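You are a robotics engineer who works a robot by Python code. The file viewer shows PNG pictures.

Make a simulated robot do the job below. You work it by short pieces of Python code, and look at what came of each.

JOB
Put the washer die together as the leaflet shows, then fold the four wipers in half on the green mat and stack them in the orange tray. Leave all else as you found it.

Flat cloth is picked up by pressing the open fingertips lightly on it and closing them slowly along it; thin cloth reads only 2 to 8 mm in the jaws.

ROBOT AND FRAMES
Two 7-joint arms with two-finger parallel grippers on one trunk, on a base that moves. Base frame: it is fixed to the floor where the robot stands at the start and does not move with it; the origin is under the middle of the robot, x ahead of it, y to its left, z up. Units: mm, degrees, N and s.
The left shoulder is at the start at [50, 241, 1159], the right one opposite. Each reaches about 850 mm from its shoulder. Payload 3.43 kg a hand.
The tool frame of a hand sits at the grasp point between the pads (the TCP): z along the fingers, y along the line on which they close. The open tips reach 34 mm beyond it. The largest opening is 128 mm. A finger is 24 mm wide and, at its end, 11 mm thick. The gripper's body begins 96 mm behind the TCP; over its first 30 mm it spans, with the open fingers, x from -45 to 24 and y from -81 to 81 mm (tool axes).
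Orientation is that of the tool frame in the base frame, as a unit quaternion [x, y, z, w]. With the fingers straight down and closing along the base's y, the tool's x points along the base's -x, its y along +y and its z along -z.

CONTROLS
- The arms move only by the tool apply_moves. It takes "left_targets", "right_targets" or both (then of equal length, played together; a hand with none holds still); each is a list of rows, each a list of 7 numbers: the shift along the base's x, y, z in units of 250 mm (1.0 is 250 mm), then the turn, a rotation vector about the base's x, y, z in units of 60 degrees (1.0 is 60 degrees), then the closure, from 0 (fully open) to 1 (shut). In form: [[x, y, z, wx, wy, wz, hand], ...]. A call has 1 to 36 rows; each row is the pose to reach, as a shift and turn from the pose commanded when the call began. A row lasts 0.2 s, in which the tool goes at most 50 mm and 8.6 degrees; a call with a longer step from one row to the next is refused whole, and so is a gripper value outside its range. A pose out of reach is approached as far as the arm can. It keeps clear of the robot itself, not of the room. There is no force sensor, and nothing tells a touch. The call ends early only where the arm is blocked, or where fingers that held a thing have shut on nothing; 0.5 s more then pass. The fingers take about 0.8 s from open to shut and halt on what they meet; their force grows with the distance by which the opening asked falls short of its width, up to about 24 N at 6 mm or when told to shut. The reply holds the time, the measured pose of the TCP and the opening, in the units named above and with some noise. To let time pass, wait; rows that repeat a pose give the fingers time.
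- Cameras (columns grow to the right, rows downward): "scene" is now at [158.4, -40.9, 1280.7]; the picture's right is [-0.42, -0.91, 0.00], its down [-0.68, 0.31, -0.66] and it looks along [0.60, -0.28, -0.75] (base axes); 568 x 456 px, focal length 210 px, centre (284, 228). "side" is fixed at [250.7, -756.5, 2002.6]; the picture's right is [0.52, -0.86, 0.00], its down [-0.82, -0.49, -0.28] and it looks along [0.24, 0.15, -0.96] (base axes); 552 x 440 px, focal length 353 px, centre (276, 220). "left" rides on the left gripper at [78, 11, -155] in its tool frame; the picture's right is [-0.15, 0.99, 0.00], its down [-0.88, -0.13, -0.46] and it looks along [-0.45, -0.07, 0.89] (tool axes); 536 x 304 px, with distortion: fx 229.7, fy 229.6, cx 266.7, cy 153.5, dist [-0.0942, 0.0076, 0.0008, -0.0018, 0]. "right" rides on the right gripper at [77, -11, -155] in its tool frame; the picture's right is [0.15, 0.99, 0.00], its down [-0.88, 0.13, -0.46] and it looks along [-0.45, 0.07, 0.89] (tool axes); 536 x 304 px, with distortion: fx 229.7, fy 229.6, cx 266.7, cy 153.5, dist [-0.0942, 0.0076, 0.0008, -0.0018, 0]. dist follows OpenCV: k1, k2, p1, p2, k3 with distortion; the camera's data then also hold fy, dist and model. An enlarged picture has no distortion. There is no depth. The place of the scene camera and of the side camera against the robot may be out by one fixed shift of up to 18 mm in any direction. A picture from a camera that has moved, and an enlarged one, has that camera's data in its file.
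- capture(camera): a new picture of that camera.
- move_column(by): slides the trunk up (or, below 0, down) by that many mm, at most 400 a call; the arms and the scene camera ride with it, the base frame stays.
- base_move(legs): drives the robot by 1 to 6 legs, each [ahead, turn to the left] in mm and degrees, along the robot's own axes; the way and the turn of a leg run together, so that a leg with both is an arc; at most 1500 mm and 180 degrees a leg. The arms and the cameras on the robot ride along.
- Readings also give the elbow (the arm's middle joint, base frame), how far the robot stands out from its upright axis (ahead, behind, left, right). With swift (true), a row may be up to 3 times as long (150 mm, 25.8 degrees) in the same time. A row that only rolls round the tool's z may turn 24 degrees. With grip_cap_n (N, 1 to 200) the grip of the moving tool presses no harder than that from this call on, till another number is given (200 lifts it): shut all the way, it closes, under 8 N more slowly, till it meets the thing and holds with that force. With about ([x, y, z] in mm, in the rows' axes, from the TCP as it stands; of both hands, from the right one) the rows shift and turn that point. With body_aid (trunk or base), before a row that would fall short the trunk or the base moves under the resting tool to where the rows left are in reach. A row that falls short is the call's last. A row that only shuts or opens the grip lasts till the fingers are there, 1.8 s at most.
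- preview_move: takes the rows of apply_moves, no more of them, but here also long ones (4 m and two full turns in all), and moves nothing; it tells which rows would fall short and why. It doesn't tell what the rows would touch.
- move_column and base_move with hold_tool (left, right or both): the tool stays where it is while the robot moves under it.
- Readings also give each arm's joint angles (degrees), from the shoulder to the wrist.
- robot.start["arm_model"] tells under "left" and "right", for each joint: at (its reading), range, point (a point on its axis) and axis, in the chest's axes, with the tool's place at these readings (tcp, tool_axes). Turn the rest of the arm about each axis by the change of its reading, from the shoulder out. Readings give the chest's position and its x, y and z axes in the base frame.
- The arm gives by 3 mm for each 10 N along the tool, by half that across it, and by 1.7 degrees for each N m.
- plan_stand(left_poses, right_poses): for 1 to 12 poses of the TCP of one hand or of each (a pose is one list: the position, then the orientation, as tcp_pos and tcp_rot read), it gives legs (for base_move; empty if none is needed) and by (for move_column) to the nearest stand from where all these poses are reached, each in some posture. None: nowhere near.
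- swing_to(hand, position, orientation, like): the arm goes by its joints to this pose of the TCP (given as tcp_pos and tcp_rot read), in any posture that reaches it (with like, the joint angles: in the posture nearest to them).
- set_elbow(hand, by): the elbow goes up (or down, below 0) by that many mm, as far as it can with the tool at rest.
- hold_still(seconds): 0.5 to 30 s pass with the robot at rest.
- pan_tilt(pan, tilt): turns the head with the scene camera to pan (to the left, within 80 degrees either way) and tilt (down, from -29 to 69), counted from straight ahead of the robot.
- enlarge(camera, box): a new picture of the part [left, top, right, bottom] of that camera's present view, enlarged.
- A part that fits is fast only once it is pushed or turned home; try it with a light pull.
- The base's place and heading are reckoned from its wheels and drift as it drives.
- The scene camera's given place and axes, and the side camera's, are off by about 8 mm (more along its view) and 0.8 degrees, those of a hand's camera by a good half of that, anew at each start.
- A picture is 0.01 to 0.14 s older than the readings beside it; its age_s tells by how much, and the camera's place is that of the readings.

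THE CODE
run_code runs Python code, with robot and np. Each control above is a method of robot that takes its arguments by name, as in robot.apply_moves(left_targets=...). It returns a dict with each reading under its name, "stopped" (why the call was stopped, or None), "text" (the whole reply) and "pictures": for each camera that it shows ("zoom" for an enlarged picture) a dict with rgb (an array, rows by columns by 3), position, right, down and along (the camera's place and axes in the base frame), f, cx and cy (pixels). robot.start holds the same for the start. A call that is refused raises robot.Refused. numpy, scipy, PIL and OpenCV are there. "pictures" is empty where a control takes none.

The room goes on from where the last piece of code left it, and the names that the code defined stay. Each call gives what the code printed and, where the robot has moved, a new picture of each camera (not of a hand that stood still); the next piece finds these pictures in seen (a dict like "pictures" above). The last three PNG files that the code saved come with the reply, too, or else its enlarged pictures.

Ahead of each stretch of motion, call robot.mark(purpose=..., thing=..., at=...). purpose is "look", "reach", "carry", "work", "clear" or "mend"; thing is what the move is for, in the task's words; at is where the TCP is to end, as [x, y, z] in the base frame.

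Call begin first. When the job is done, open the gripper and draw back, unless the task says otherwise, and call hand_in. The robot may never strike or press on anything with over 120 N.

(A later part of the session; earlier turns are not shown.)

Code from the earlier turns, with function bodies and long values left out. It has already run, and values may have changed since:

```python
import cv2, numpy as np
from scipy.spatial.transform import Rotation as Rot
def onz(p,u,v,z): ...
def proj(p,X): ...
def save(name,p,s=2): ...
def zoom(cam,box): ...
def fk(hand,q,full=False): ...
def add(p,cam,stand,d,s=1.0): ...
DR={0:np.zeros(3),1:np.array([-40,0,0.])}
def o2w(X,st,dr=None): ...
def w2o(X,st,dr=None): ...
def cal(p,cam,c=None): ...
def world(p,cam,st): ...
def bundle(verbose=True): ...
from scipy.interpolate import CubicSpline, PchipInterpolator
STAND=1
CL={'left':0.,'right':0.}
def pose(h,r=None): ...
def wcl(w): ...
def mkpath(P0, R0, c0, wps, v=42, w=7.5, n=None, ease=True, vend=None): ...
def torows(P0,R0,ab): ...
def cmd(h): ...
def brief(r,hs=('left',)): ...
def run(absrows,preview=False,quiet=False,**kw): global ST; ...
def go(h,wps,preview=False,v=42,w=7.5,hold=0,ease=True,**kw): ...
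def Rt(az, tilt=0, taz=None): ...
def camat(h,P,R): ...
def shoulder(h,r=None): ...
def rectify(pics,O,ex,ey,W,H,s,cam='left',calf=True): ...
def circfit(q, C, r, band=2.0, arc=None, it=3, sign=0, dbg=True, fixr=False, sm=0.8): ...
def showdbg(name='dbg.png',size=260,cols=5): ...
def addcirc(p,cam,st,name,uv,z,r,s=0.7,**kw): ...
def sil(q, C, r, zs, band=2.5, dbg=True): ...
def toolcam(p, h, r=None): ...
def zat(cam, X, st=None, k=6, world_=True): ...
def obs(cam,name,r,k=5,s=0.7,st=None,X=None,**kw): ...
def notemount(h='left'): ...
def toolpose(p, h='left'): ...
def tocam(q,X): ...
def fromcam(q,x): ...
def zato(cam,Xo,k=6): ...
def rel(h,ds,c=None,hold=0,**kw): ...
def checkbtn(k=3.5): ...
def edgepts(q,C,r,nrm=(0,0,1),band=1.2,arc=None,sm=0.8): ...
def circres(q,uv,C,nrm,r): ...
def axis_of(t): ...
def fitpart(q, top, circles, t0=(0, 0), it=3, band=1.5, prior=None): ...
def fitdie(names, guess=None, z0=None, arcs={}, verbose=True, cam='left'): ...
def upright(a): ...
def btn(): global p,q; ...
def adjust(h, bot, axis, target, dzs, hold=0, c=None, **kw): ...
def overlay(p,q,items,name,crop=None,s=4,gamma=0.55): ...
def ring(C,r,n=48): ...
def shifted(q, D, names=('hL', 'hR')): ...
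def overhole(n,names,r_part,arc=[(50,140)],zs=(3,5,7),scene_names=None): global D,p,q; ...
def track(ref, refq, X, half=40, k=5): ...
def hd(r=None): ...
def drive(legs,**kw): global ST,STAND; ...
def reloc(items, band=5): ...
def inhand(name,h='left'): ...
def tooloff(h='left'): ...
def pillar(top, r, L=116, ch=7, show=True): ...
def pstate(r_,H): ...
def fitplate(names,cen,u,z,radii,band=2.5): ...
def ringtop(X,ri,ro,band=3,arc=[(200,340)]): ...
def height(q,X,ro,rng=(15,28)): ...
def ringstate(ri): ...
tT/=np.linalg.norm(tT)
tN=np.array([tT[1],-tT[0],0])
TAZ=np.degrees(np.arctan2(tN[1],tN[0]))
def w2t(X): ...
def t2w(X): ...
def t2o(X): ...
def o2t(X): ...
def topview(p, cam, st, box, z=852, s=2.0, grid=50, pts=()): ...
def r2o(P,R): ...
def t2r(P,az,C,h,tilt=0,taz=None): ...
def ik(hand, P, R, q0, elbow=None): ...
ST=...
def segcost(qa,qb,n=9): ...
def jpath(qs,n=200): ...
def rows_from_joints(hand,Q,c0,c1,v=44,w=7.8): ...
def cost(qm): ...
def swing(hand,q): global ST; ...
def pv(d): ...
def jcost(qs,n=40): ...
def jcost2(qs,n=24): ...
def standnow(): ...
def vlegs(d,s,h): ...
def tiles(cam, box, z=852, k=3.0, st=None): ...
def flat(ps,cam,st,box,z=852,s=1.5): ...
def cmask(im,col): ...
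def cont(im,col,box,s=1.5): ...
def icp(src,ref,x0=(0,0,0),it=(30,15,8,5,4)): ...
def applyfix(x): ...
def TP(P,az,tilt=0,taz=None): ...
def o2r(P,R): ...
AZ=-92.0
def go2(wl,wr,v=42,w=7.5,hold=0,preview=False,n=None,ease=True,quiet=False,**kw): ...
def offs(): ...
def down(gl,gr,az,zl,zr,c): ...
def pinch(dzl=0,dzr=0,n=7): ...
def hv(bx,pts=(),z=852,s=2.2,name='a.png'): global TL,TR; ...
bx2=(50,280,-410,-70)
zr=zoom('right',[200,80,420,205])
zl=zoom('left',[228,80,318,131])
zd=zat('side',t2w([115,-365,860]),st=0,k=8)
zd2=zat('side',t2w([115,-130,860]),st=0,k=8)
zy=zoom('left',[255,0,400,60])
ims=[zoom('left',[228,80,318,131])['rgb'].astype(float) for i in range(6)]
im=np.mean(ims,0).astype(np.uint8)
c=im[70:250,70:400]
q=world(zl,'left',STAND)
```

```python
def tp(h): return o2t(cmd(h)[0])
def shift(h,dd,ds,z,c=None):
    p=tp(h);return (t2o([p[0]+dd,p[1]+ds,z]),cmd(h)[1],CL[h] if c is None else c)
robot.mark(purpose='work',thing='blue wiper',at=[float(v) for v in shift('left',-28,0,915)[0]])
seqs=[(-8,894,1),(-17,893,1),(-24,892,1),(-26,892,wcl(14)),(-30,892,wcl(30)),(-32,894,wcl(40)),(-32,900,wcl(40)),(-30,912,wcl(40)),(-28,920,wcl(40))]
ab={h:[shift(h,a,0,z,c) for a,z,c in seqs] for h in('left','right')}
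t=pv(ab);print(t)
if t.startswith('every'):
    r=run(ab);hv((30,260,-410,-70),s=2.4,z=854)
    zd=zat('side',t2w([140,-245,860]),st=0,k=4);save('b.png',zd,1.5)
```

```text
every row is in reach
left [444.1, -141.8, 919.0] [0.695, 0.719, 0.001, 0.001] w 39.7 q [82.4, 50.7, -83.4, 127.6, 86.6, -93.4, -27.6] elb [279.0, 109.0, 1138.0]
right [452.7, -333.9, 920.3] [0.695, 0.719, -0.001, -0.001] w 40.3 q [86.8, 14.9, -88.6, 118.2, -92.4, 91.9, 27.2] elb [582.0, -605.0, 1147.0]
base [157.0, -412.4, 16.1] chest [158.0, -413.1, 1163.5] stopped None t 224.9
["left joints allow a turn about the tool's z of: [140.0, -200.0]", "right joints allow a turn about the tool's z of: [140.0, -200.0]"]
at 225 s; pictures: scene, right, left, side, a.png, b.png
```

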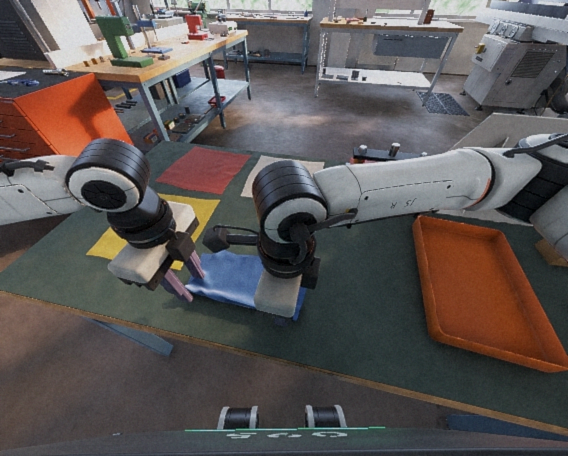

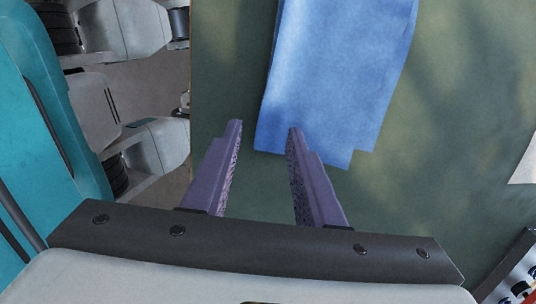

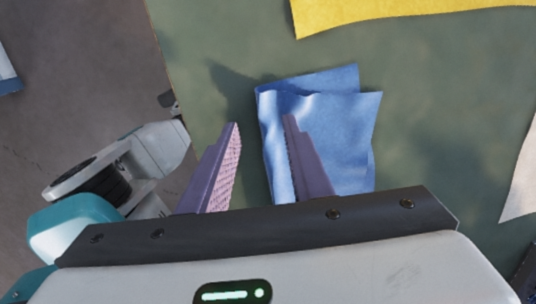

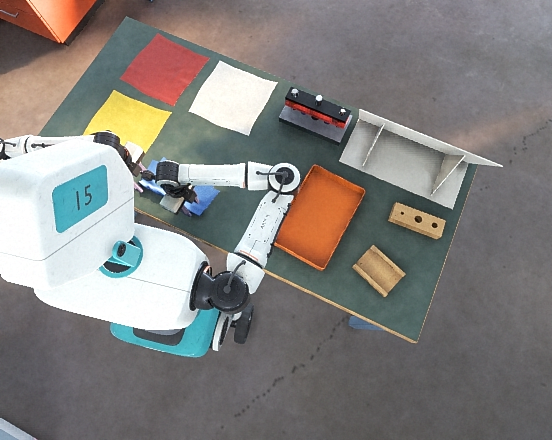

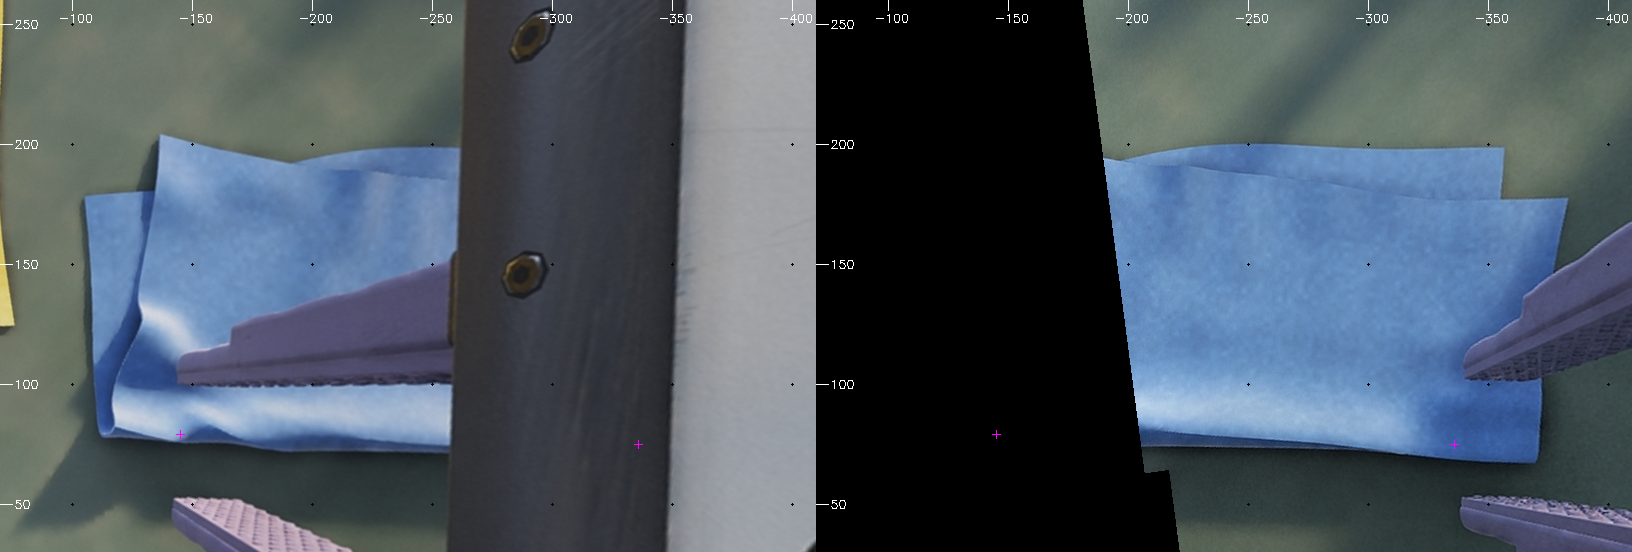

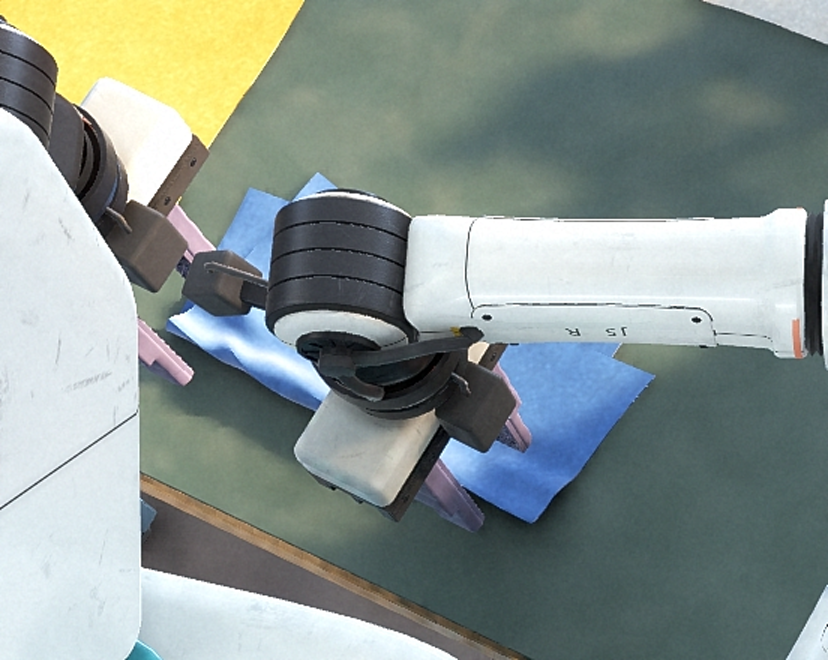

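```python
def zoff(h): return (toolpose(robot.capture(camera=h)['pictures'][h],h)[0]-cmd(h)[0])[2]
Z0={h:zoff(h) for h in('left','right')};print(Z0)
PL=np.array([137,-158.]);PR=np.array([148,-352.]);c=wcl(16)
def press(g,az,zt,c,zh=905,lift=None):
    # flowing approach that ends with a slow last few mm; zt: where the tips would stop in free air
    ab={};n=0
    W={h:[(*TP([*g[h],zh],az[h]),c),(*TP([*g[h],zt+7-Z0[h]],az[h]),c)] for h in g}
    if lift:
        for h in g: p=tp(h);W[h].insert(0,(t2o([*(p[:2]+0.25*(g[h]-p[:2])),lift]),cmd(h)[1],None if CL[h]<c else c))
    n=max(len(mkpath(*cmd(h),CL[h],W[h],v=32)) for h in g)
    for h in g:
        P,R,_=W[h][-1];ab[h]=mkpath(*cmd(h),CL[h],W[h],v=32,n=n)+[(P-[0,0,4],R,c),(P-[0,0,7],R,c)]
    return ab
ab=press({'left':PL,'right':PR},{'left':AZ-3,'right':AZ-3},886.6,c,zh=910);t=pv(ab);print(t)
robot.mark(purpose='mend',thing='blue wiper',at=[float(v) for v in ab['left'][-1][0]])
if t.startswith('every'): r=run(ab);offs()
```

```text
{'left': np.float64(-0.862793202784701), 'right': np.float64(0.43152737869468183)}
every row is in reach
left [503.0, -151.0, 886.7] [0.715, 0.699, 0.001, 0.0] w 15.7 q [80.4, 42.3, -86.5, 114.0, 82.2, -90.2, -35.8] elb [317.0, 85.0, 1124.0]
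right [526.8, -345.5, 886.9] [0.713, 0.702, 0.001, 0.001] w 16.3 q [83.8, 21.4, -91.0, 109.6, -96.7, 88.8, 15.3] elb [581.0, -641.0, 1131.0]
base [157.0, -412.4, 16.1] chest [157.9, -413.0, 1163.6] stopped None t 226.6
["left joints allow a turn about the tool's z of: [130.0, -210.0]", "right joints allow a turn about the tool's z of: [160.0, -180.0]"]
left table [ 137.3 -157.4  886.8] off [ 0.3  0.6 -0.6] w 15.7
right table [ 148.2 -353.8  887.1] off [ 0.3 -1.8  1. ] w 16.3
at 227 s; pictures: scene, right, left, side
```

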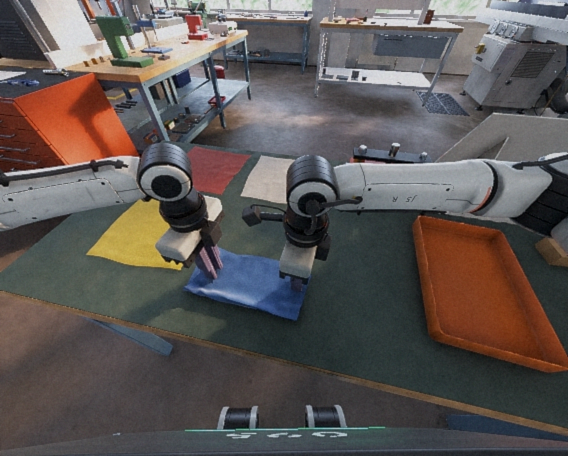

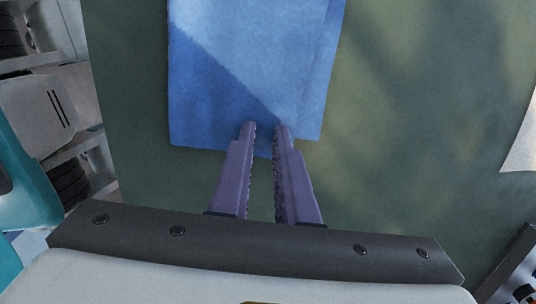

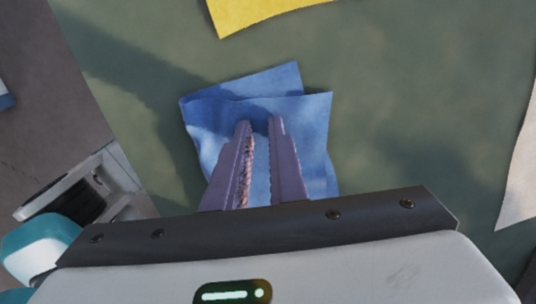

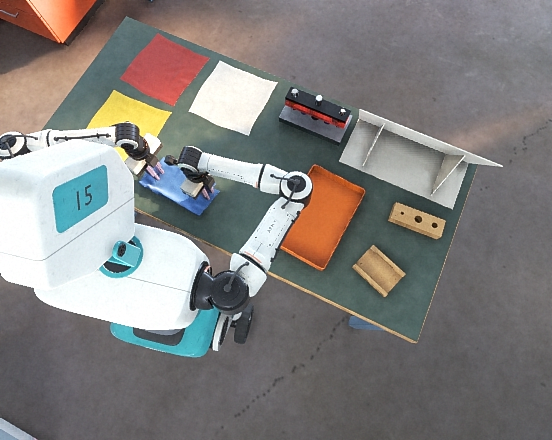

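```python
def rigid(src,dst):
    src=np.array(src,float);dst=np.array(dst,float);a=src[0]-src[1];b=dst[0]-dst[1]
    return np.degrees(np.arctan2(b[1],b[0])-np.arctan2(a[1],a[0])),src.mean(0),dst.mean(0)
def slide(ang,c0,c1,dz,n=7,hands=('left','right')):
    ab={}
    for h in hands:
        p=tp(h);R=cmd(h)[1];ab[h]=[(t2o(p+[0,0,dz]),R,CL[h])]
        for f in (1-np.cos(np.pi*np.arange(1,n+1)/n))/2:
            A=Rot.from_euler('z',ang*f,degrees=True);q=A.apply(np.r_[p[:2]-c0,0])+np.r_[c0+(c1-c0)*f,p[2]+dz]
            ab[h].append((t2o(q),A*R,CL[h]))
    return ab
T_=rigid([(204,-137),(178,-383)],[(178,-106),(199,-356)]);print(T_)
ab=slide(*T_,-0.9);t=pv(ab);print(t)
robot.mark(purpose='mend',thing='blue wiper',at=[float(v) for v in ab['left'][-1][0]])
if t.startswith('every'): r=run(ab);offs();hv((30,260,-410,-70),s=2.4,z=854)
```

```text
(np.float64(10.834826356074457), array([ 191., -260.]), array([ 188.5, -231. ]))
every row is in reach
left [480.9, -135.4, 886.5] [0.646, 0.763, 0.0, 0.002] w 15.7 q [79.4, 47.5, -85.7, 118.8, 82.0, -90.1, -25.5] elb [292.0, 100.0, 1123.0]
right [540.5, -322.0, 886.7] [0.645, 0.764, -0.002, 0.001] w 16.2 q [84.2, 17.3, -91.1, 102.7, -95.9, 88.7, 1.9] elb [581.0, -619.0, 1133.0]
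base [157.0, -412.4, 16.1] chest [157.7, -413.4, 1163.4] stopped None t 228.6
["left joints allow a turn about the tool's z of: [140.0, -200.0]", "right joints allow a turn about the tool's z of: [170.0, -170.0]"]
left table [ 116.3 -140.3  886.6] off [-0.1  0.7  0. ] w 15.7
right table [ 163.6 -331.1  886.8] off [ 0.1 -1.6  1.6] w 16.2
at 229 s; pictures: scene, right, left, side, a.png
```

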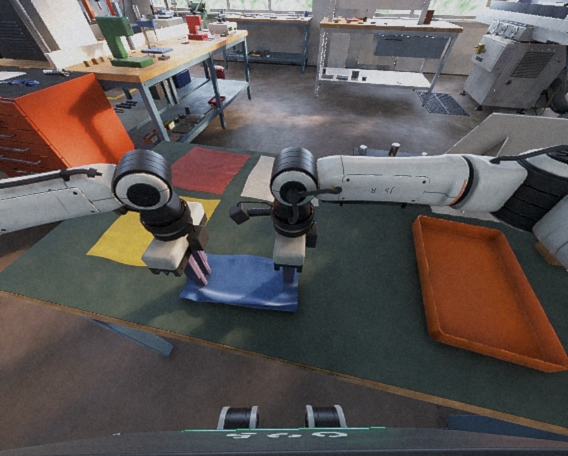

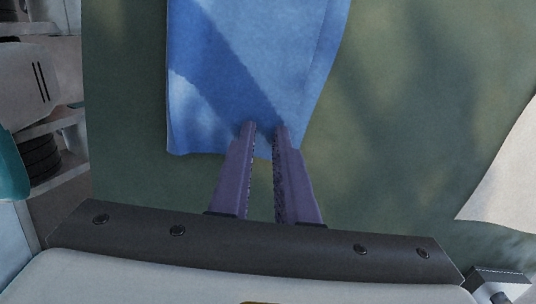

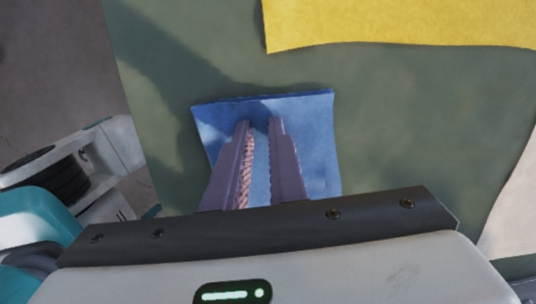

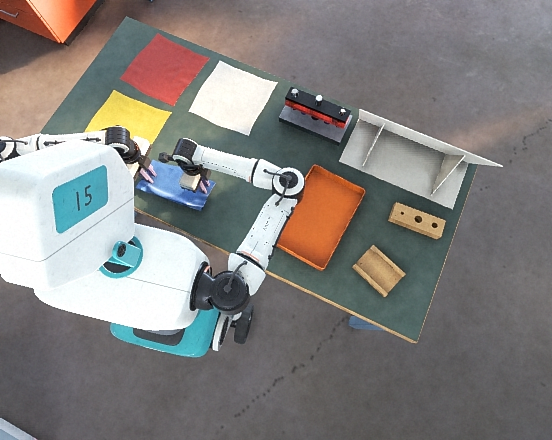

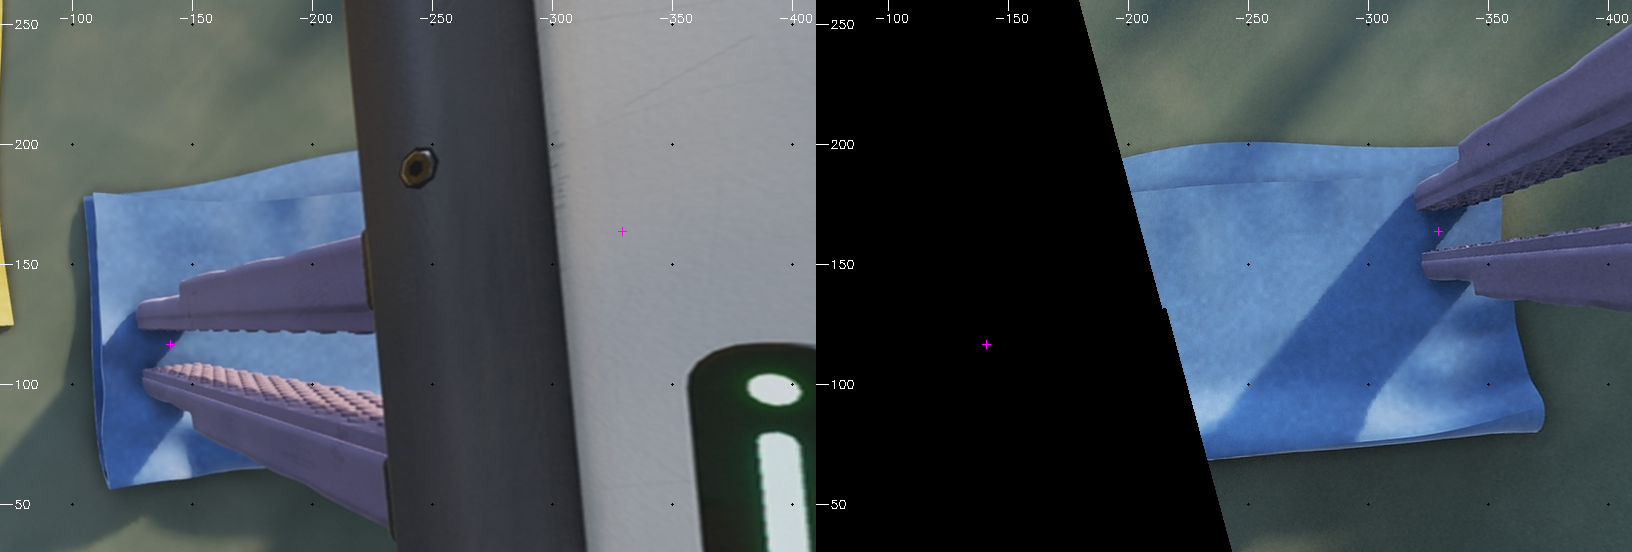

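```python
AZ=-85.;TILT=3.5;WR=42
def straddle(cr,az,x=28,W=42,tilt=3.5,zt=884.0,lift=903,zh=903):
    # cr: crease point under each hand; the cloth lies toward azimuth az+90
    u=np.array([np.cos(np.radians(az+90)),np.sin(np.radians(az+90))]);c=wcl(W);Wp={};ab={}
    for h in cr:
        g=np.array(cr[h],float)+u*(x-W/2-34*np.sin(np.radians(tilt)));p=tp(h);R=TP([*g,0],az,tilt,az+90)[1]
        Wp[h]=[(t2o([*g,zh]),R,c),(t2o([*g,zt+8-Z0[h]]),R,c)]
        if lift: Wp[h].insert(0,(t2o([*(p[:2]+0.08*(g-p[:2])),lift]),cmd(h)[1],None))
    n=max(len(mkpath(*cmd(h),CL[h],Wp[h],v=22)) for h in cr)
    for h in cr:
        P,R,_=Wp[h][-1];ab[h]=mkpath(*cmd(h),CL[h],Wp[h],v=22,n=n)+[(P-[0,0,4.5],R,c),(P-[0,0,8],R,c)]
    return ab
ab=straddle({'left':(61,-148),'right':(77,-338)},AZ,lift=907,zh=907);t=pv(ab);print(t,len(ab['left']))
robot.mark(purpose='reach',thing='folded blue wiper',at=[float(v) for v in ab['left'][-1][0]])
def hz(name='b.png'):
    zl=zoom('left',[190,50,370,152]);zr=zoom('right',[180,60,360,162]);save(name,np.hstack([zl['rgb'],zr['rgb']]),1.5)
if t.startswith('every'): r=run(ab);offs();hz()
```

```text
every row is in reach 9
left [431.0, -145.3, 886.0] [0.651, 0.758, 0.023, 0.022] w 42.0 q [77.3, 52.9, -85.9, 132.8, 76.9, -89.5, -17.7] elb [265.0, 113.0, 1121.0]
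right [459.6, -334.6, 885.7] [0.65, 0.759, 0.023, 0.021] w 42.1 q [84.0, 14.8, -93.2, 118.9, -100.6, 90.0, 21.6] elb [580.0, -605.0, 1131.0]
base [157.0, -412.4, 16.1] chest [157.5, -413.5, 1163.7] stopped None t 230.7
["left joints allow a turn about the tool's z of: [150.0, -190.0]", "right joints allow a turn about the tool's z of: [160.0, -190.0]"]
left table [  65.7 -147.   886. ] off [-0.2  0.6  1.2] w 42.0
right table [  82.1 -338.5  886. ] off [ 0.2 -0.9  2.4] w 42.1
at 231 s; pictures: scene, right, left, side, b.png
```

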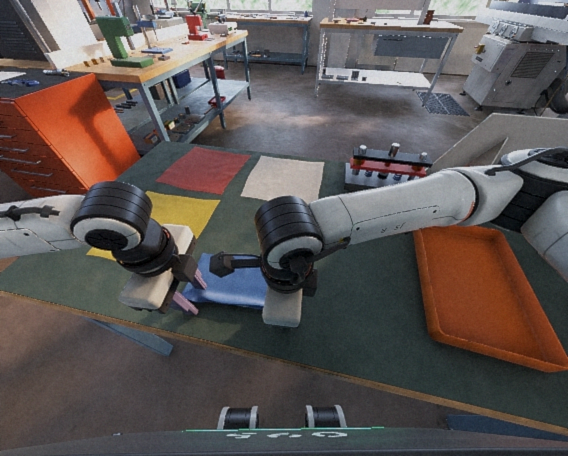

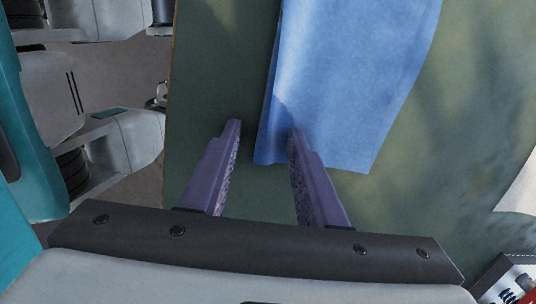

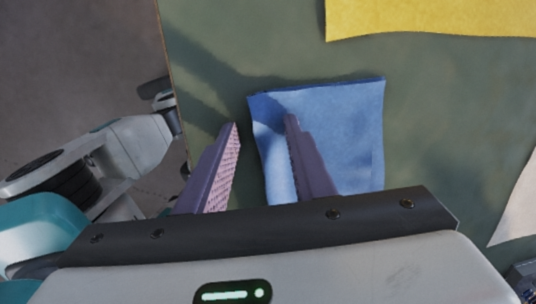

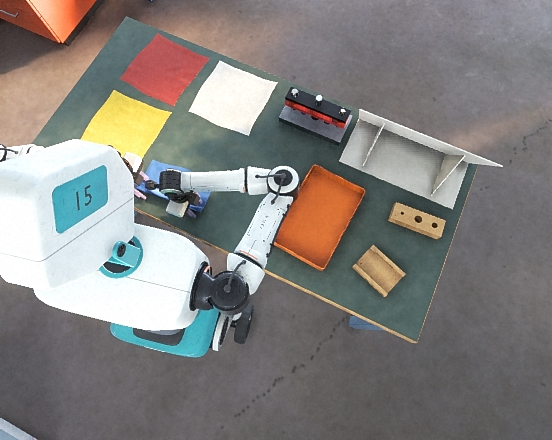

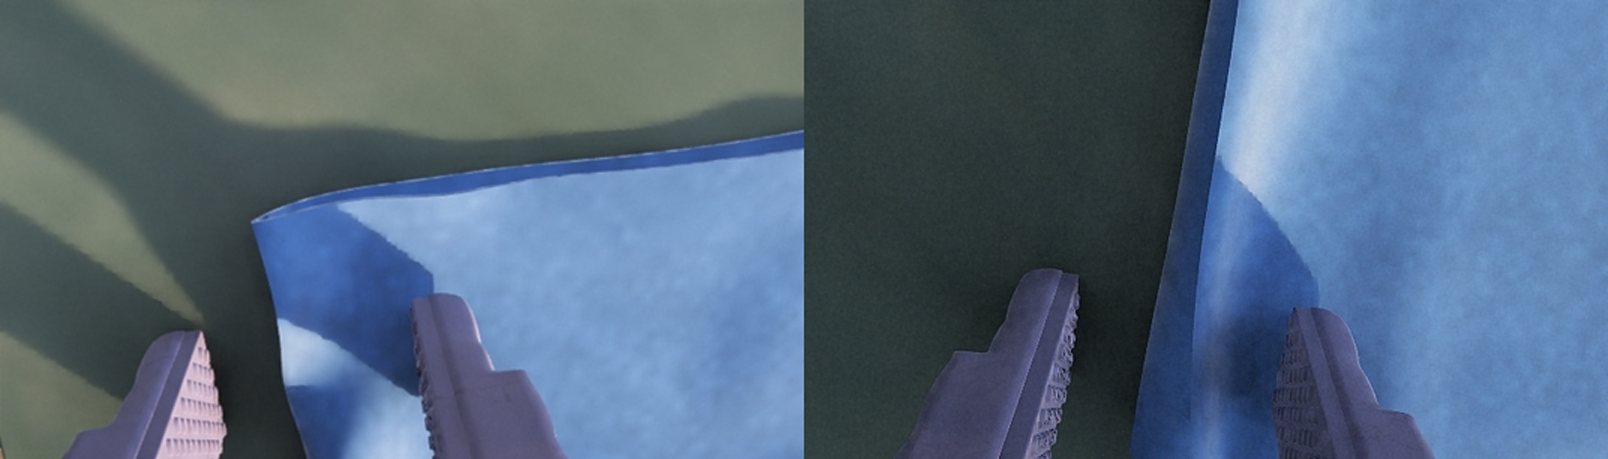

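```python
def scoop(az,travel,n=7,hands=('left','right')):
    u=np.array([np.cos(np.radians(az+90)),np.sin(np.radians(az+90)),0]);ab={}
    for h in hands:
        p=tp(h);R=cmd(h)[1];c0=CL[h]
        ab[h]=[(t2o(p+u*travel*np.clip((i+0.25)/n,0,1)),R,c0+(1-c0)*min(1,(i+1)/n)) for i in range(n+1)]
    return ab
ab=scoop(AZ,23);robot.mark(purpose='work',thing='folded blue wiper',at=[float(v) for v in ab['left'][-1][0]])
r=run(ab);offs();hz();hv((30,260,-410,-70),s=2.4,z=854)
```

```text
left [452.2, -142.9, 885.7] [0.652, 0.757, 0.023, 0.019] w 7.3 q [79.3, 50.6, -87.2, 127.9, 78.1, -88.7, -20.3] elb [277.0, 108.0, 1125.0]
right [479.7, -331.8, 886.5] [0.649, 0.76, 0.022, 0.019] w 5.0 q [85.0, 16.0, -93.4, 115.8, -99.5, 88.7, 17.2] elb [581.0, -611.0, 1135.0]
base [157.0, -412.4, 16.1] chest [156.8, -413.7, 1163.3] stopped None t 232.9
["left joints allow a turn about the tool's z of: [150.0, -190.0]", "right joints allow a turn about the tool's z of: [160.0, -190.0]"]
left table [  87.2 -146.   885.9] off [-1.5 -0.6  1. ] w 7.3
right table [ 102.3 -336.9  886.8] off [-2.5 -1.5  3.2] w 5.0
at 233 s; pictures: scene, right, left, side, b.png, a.png
```

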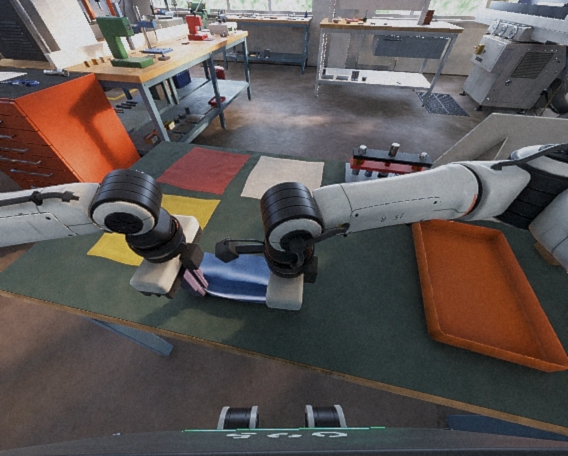

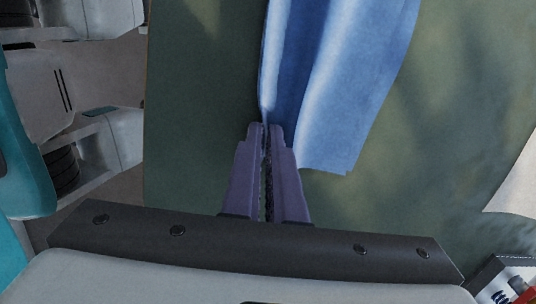

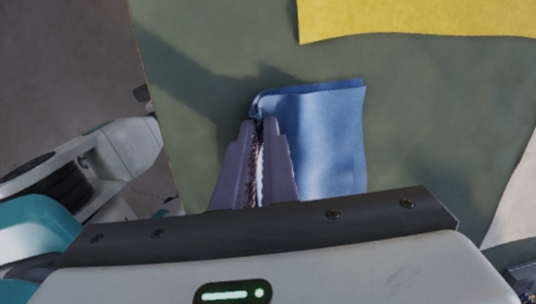

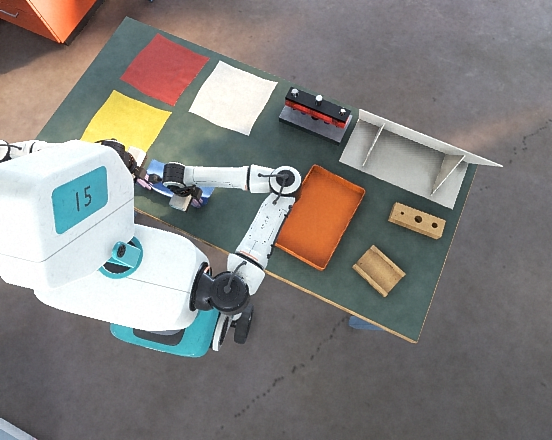

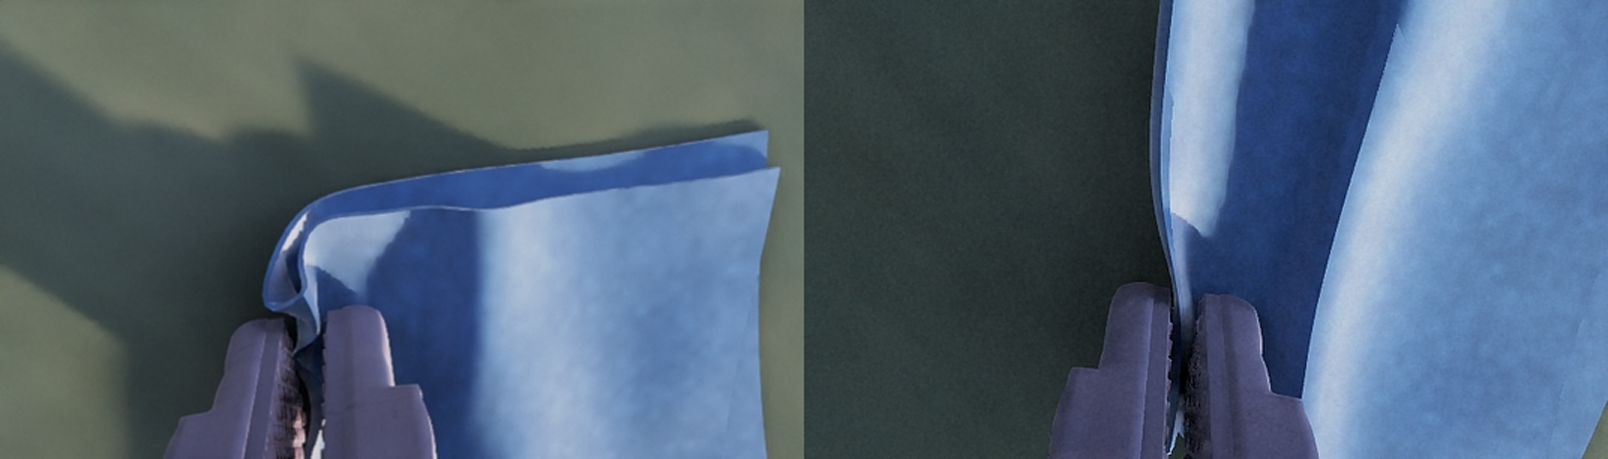

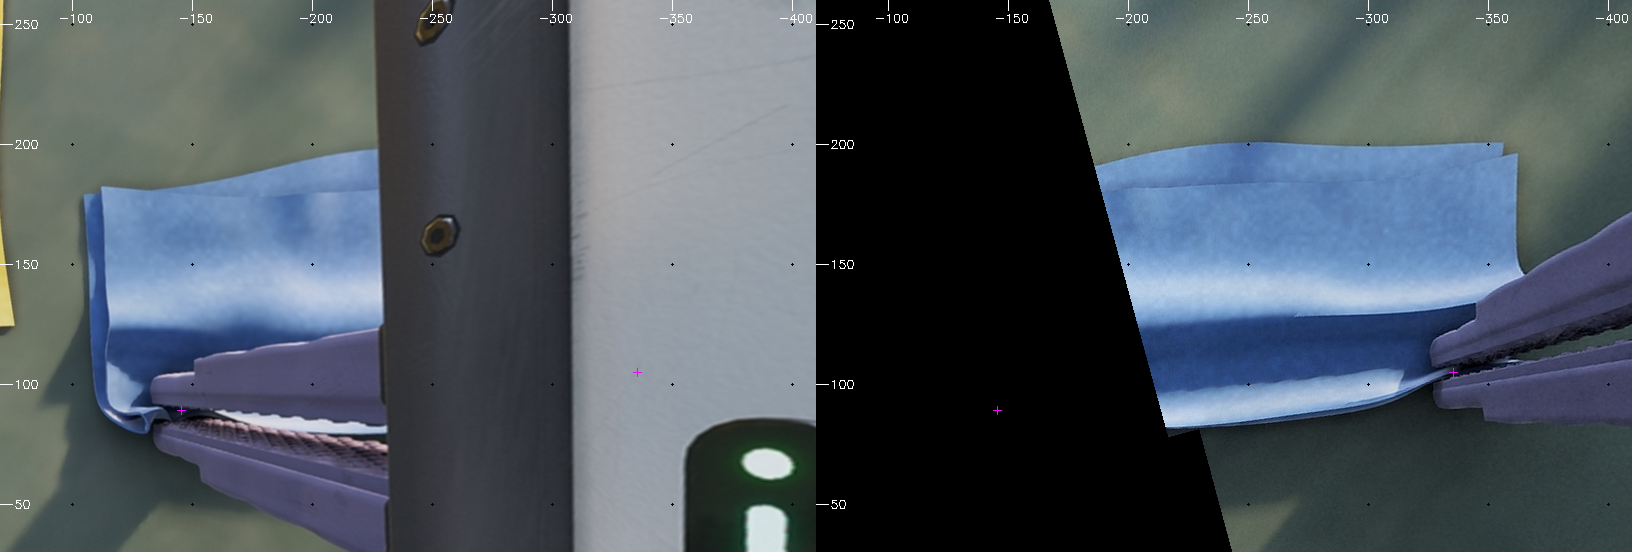

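```python
def pairnow():
    a,b=tp('left'),tp('right');v=(b-a)[:2];az=np.degrees(np.arctan2(v[1],v[0]));az=az-360 if az>90 else az
    zt=cmd('left')[1].apply([0,0,1]);o=np.radians(az+90+TAZ-DR[STAND][2]);tilt=np.degrees(np.arcsin(zt[0]*np.cos(o)+zt[1]*np.sin(o)))
    return np.r_[(a+b)/2,az,tilt,np.linalg.norm(v),CL['left']]
def pairpose(x,h):
    u=np.array([np.cos(np.radians(x[3])),np.sin(np.radians(x[3])),0])*x[5]/2*(-1 if h=='left' else 1)
    return (*TP(x[:3]+u,x[3],x[4],x[3]+90),float(np.clip(x[6],0,1)))
def pairrows(wps,v=30,w=6,ease=True):
    # wps: [d,s,z,az,tilt,spacing,closure]; None keeps a value
    X=[pairnow()]
    for p in wps: X.append(np.array([X[-1][i] if i>=len(p) or p[i] is None else p[i] for i in range(7)],float))
    X=np.array(X)
    def cost(D): return np.maximum((np.linalg.norm(D[:,:3],axis=1)+np.radians(abs(D[:,3]))*60)/v,np.hypot(D[:,3],D[:,4])/w)
    T=np.r_[0,np.cumsum(np.maximum(cost(np.diff(X,axis=0)),0.05))];f=PchipInterpolator(T,X);tt=np.linspace(0,T[-1],400);S=np.r_[0,np.cumsum(cost(np.diff(f(tt),axis=0))+1e-9)]
    n=int(np.ceil(S[-1]+(1.6 if ease else 0)));k=np.arange(n)+0.5;wt=np.minimum(1,np.minimum((k+0.3)/1.9,(n-k+0.1)/2.0)) if ease else np.ones(n)
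    Y=f(np.clip(np.interp(np.cumsum(wt)/wt.sum()*S[-1],S,tt),0,T[-1]))
    return {h:[pairpose(y,h) for y in Y] for h in('left','right')}
def asnow(x,stand):
    # a pair pose wanted at a later stand -> the same pose of the arms at this stand
    d0,s0,h0=standnow();A=Rot.from_euler('z',h0-stand[2],degrees=True);p=A.apply([x[0]-stand[0],x[1]-stand[1],0])
    return [p[0]+d0,p[1]+s0,x[2],x[3]+h0-stand[2],*x[4:]]
print(pairnow(),standnow())
HT=-55;STT=(*standnow()[:2],HT)
carry=[230,-788,1044,-184,10];x=pairnow();cn=asnow(carry,STT);print(cn)
ab=pairrows([[x[0]+22,x[1]+2,935],[x[0]+85,x[1]+25,1010,x[3]-5,6],cn],v=34)
t=pv(ab);print(len(ab['left']),t)
ab2=pairrows([[x[0]+85,x[1]+25,1010,x[3]-5,6],cn,asnow([230,-788,1000,-184,10],STT),asnow([238,-675,892,-184,8],STT),asnow([238,-675,1000,-184,0],STT)],v=48,w=8)
print(len(ab2['left']),pv(ab2))
```

```text
[  96.8 -240.6  884.2  -85.2    3.5  190.7    1. ] (np.float64(-225.265472040609), np.float64(-395.1482677626908), np.float64(12.382185569510977))
[np.float64(312.4593681121212), np.float64(-125.98079231862147), 1044, np.float64(-116.61781443048903), 10]
13 every row is in reach
16 every row is in reach
at 233 s; pictures: scene, side
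```

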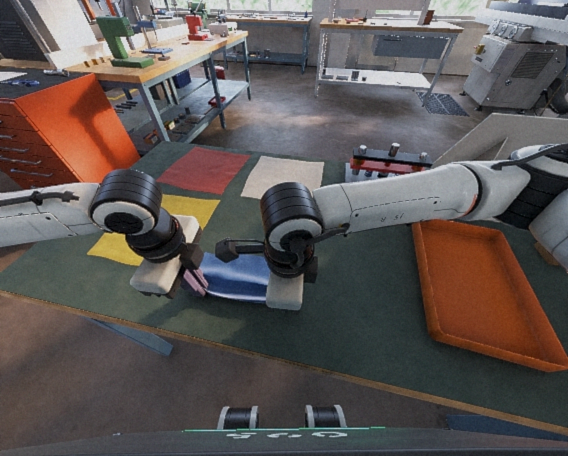

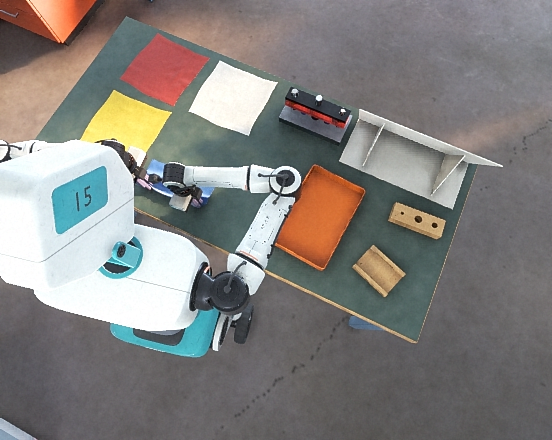

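```python
robot.mark(purpose='carry',thing='folded blue wiper',at=[float(v) for v in t2o([333,-682,892])])
r=run(ab);offs()
tb=(30,440,-880,-580)
Ts=tiles('side',tb,z=890,k=4);Tc=tiles('scene',tb,z=890,k=3)
save('a.png',np.hstack([topview(Ts,'side',0,tb,z=890,s=2.2),topview(Tc,'scene',STAND,tb,z=890,s=2.2)]),1)
save('b.png',zat('scene',t2w([312,-126,960]),k=3.5),1.5)
```

```text
left [712.5, -19.3, 1043.0] [0.83, 0.551, 0.048, 0.073] w 7.3 q [95.8, 24.8, -76.9, 49.5, 86.3, -95.5, -104.0] elb [385.0, 20.0, 1199.0]
right [639.0, -197.3, 1043.7] [0.828, 0.553, 0.049, 0.071] w 2.3 q [102.1, -11.8, -86.2, 51.3, -91.3, 100.3, 11.1] elb [531.0, -471.0, 1229.0]
base [157.0, -412.4, 16.1] chest [158.0, -413.3, 1165.3] stopped None t 236.0
["left joints allow a turn about the tool's z of: [60.0, -270.0]", "right joints allow a turn about the tool's z of: [160.0, -180.0]"]
left table [ 354.7  -39.7 1043. ] off [-0.5  1.  -1. ] w 7.3
right table [ 269.4 -213.3 1044.1] off [-0.2 -2.1  0.1] w 2.3
at 236 s; pictures: scene, right, left, side, a.png, b.png
```

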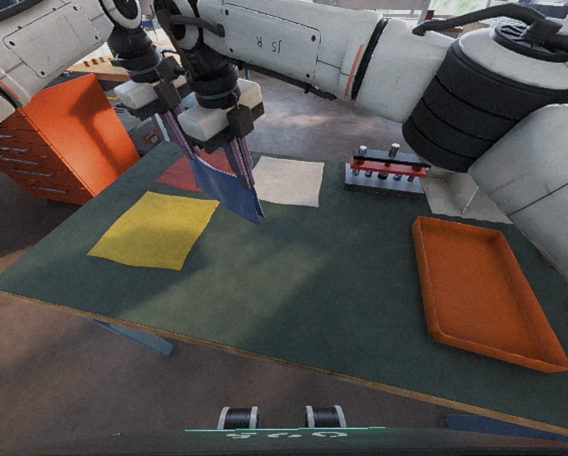

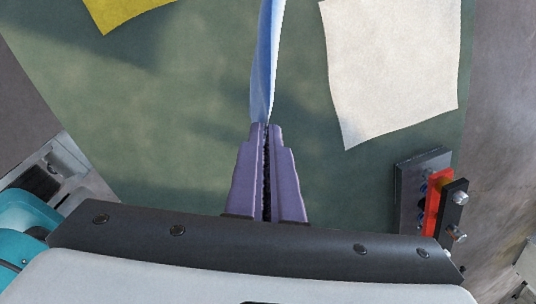

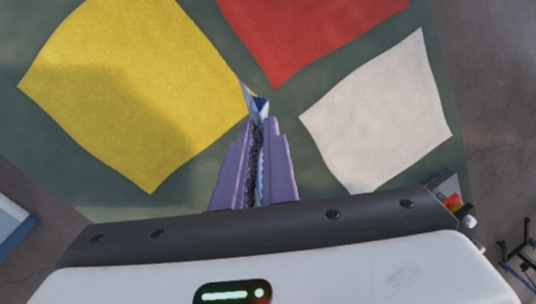

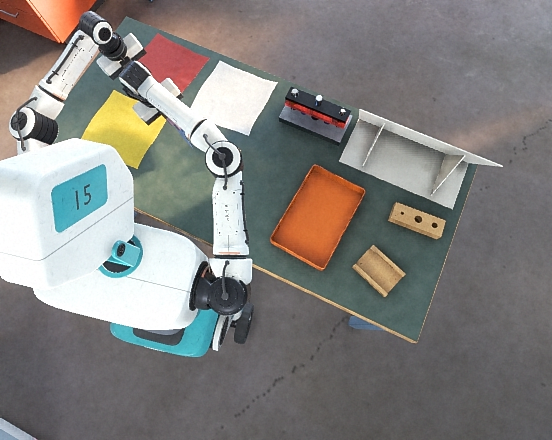

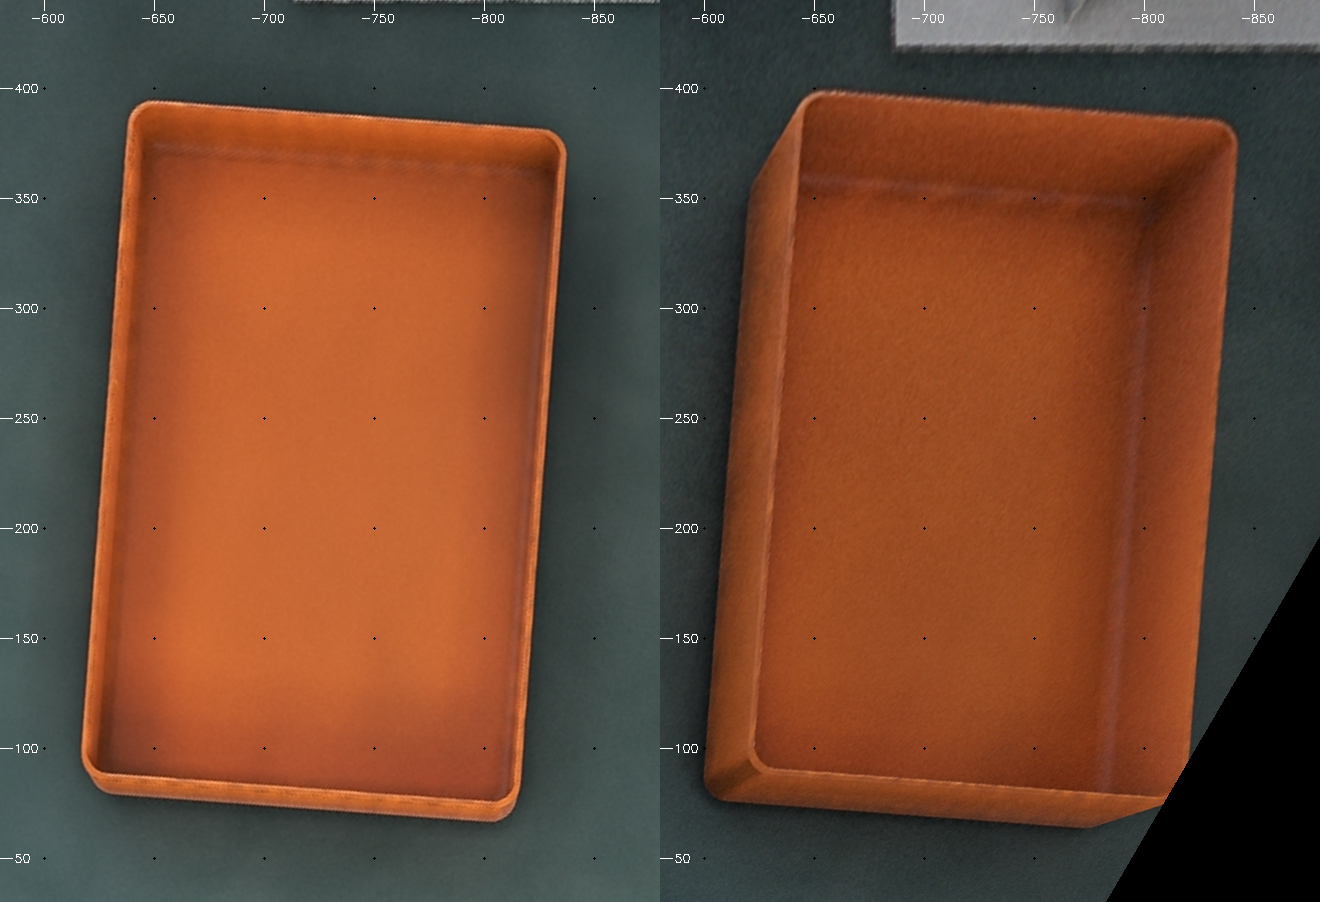

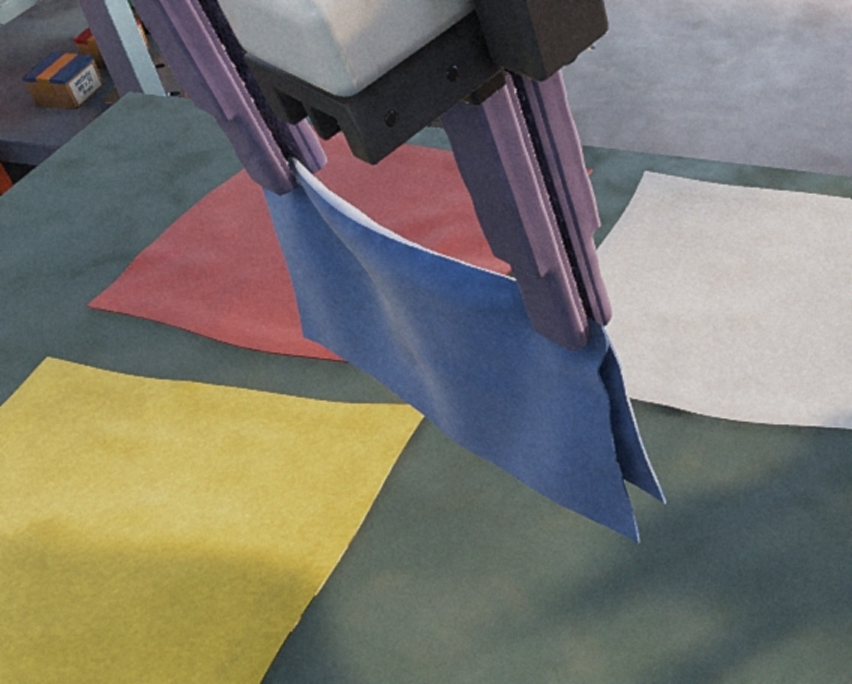

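```python
def hangview(name='a.png'):
    x=pairnow();u=np.array([np.cos(np.radians(x[3])),np.sin(np.radians(x[3]))]);n_=np.array([-u[1],u[0]])
    m=x[:2]+n_*34*np.sin(np.radians(x[4]));p=zat('scene',t2w([*m,x[2]-85]),k=2.8)
    O=t2w([*(m-u*160),x[2]]);ex=u[0]*tN+u[1]*tT
    im=rectify([world(p,'scene',STAND)],O,ex,np.array([0,0,-1.]),320,200,3,calf=False).copy()
    for dz in range(20,200,20):
        cv2.line(im,(0,dz*3),(25,dz*3),(255,255,255),1);cv2.putText(im,str(int(x[2]-dz)),(28,dz*3+4),0,0.45,(255,255,255),1)
        for xx in range(100,960,60): cv2.circle(im,(xx,dz*3),1,(0,0,0),-1)
    save(name,im,1)
hangview()
```

```text
at 236 s; pictures: a.png
```

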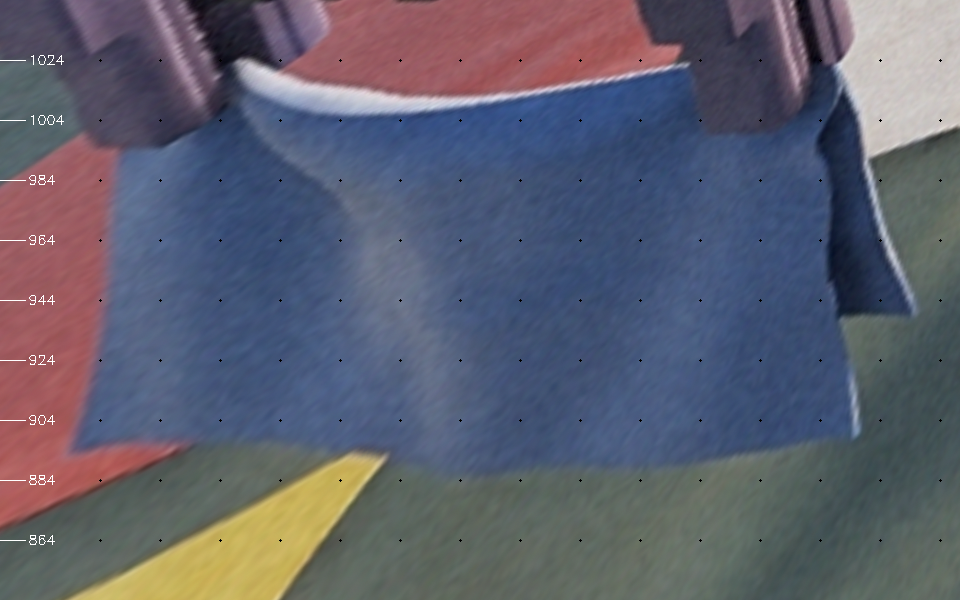

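```python
TRC=np.array([235,-727.5]);TRA=-4.1
def trp(a,b): # a along the tray, b across it (to the left)
    t=np.radians(TRA);return TRC+a*np.array([np.cos(t),np.sin(t)])+b*np.array([-np.sin(t),np.cos(t)])
RIM=[trp(a,b) for a in(-153,153) for b in np.linspace(-85,85,6)]+[trp(a,b) for b in(-100,100) for a in np.linspace(-135,135,8)]
def keepcmd(f):
    # carry the commanded hand poses along with a move of the base
    old={h:(o2r(*cmd(h)),) for h in('left','right')};z0=ST['chest position'][2];r=f()
    return r
r=drive([[0.,float(HT-standnow()[2])]]);print(standnow())
def trayview(name='a.png',cams=('scene','left','right'),z=890):
    ims=[topview(tiles(c,tb,z=z,k=3 if c in('scene','side') else 2),c,0 if c=='side' else STAND,tb,z=z,s=1.9,pts=RIM if z==890 else ()) for c in cams];save(name,np.hstack(ims),1)
trayview()
```

```text
left [740.6, -763.4, 1043.0] [0.996, 0.007, 0.001, 0.087] w 7.6 q [95.7, 24.8, -76.7, 49.7, 86.2, -95.5, -103.8] elb [645.0, -447.0, 1199.0]
base [155.5, -414.9, -50.2] chest [157.6, -413.3, 1165.3] stopped None t 239.8
(np.float64(-226.92442174283764), np.float64(-397.54574266046876), np.float64(-53.91781443048903))
at 241 s; pictures: scene, right, left, side, a.png
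```

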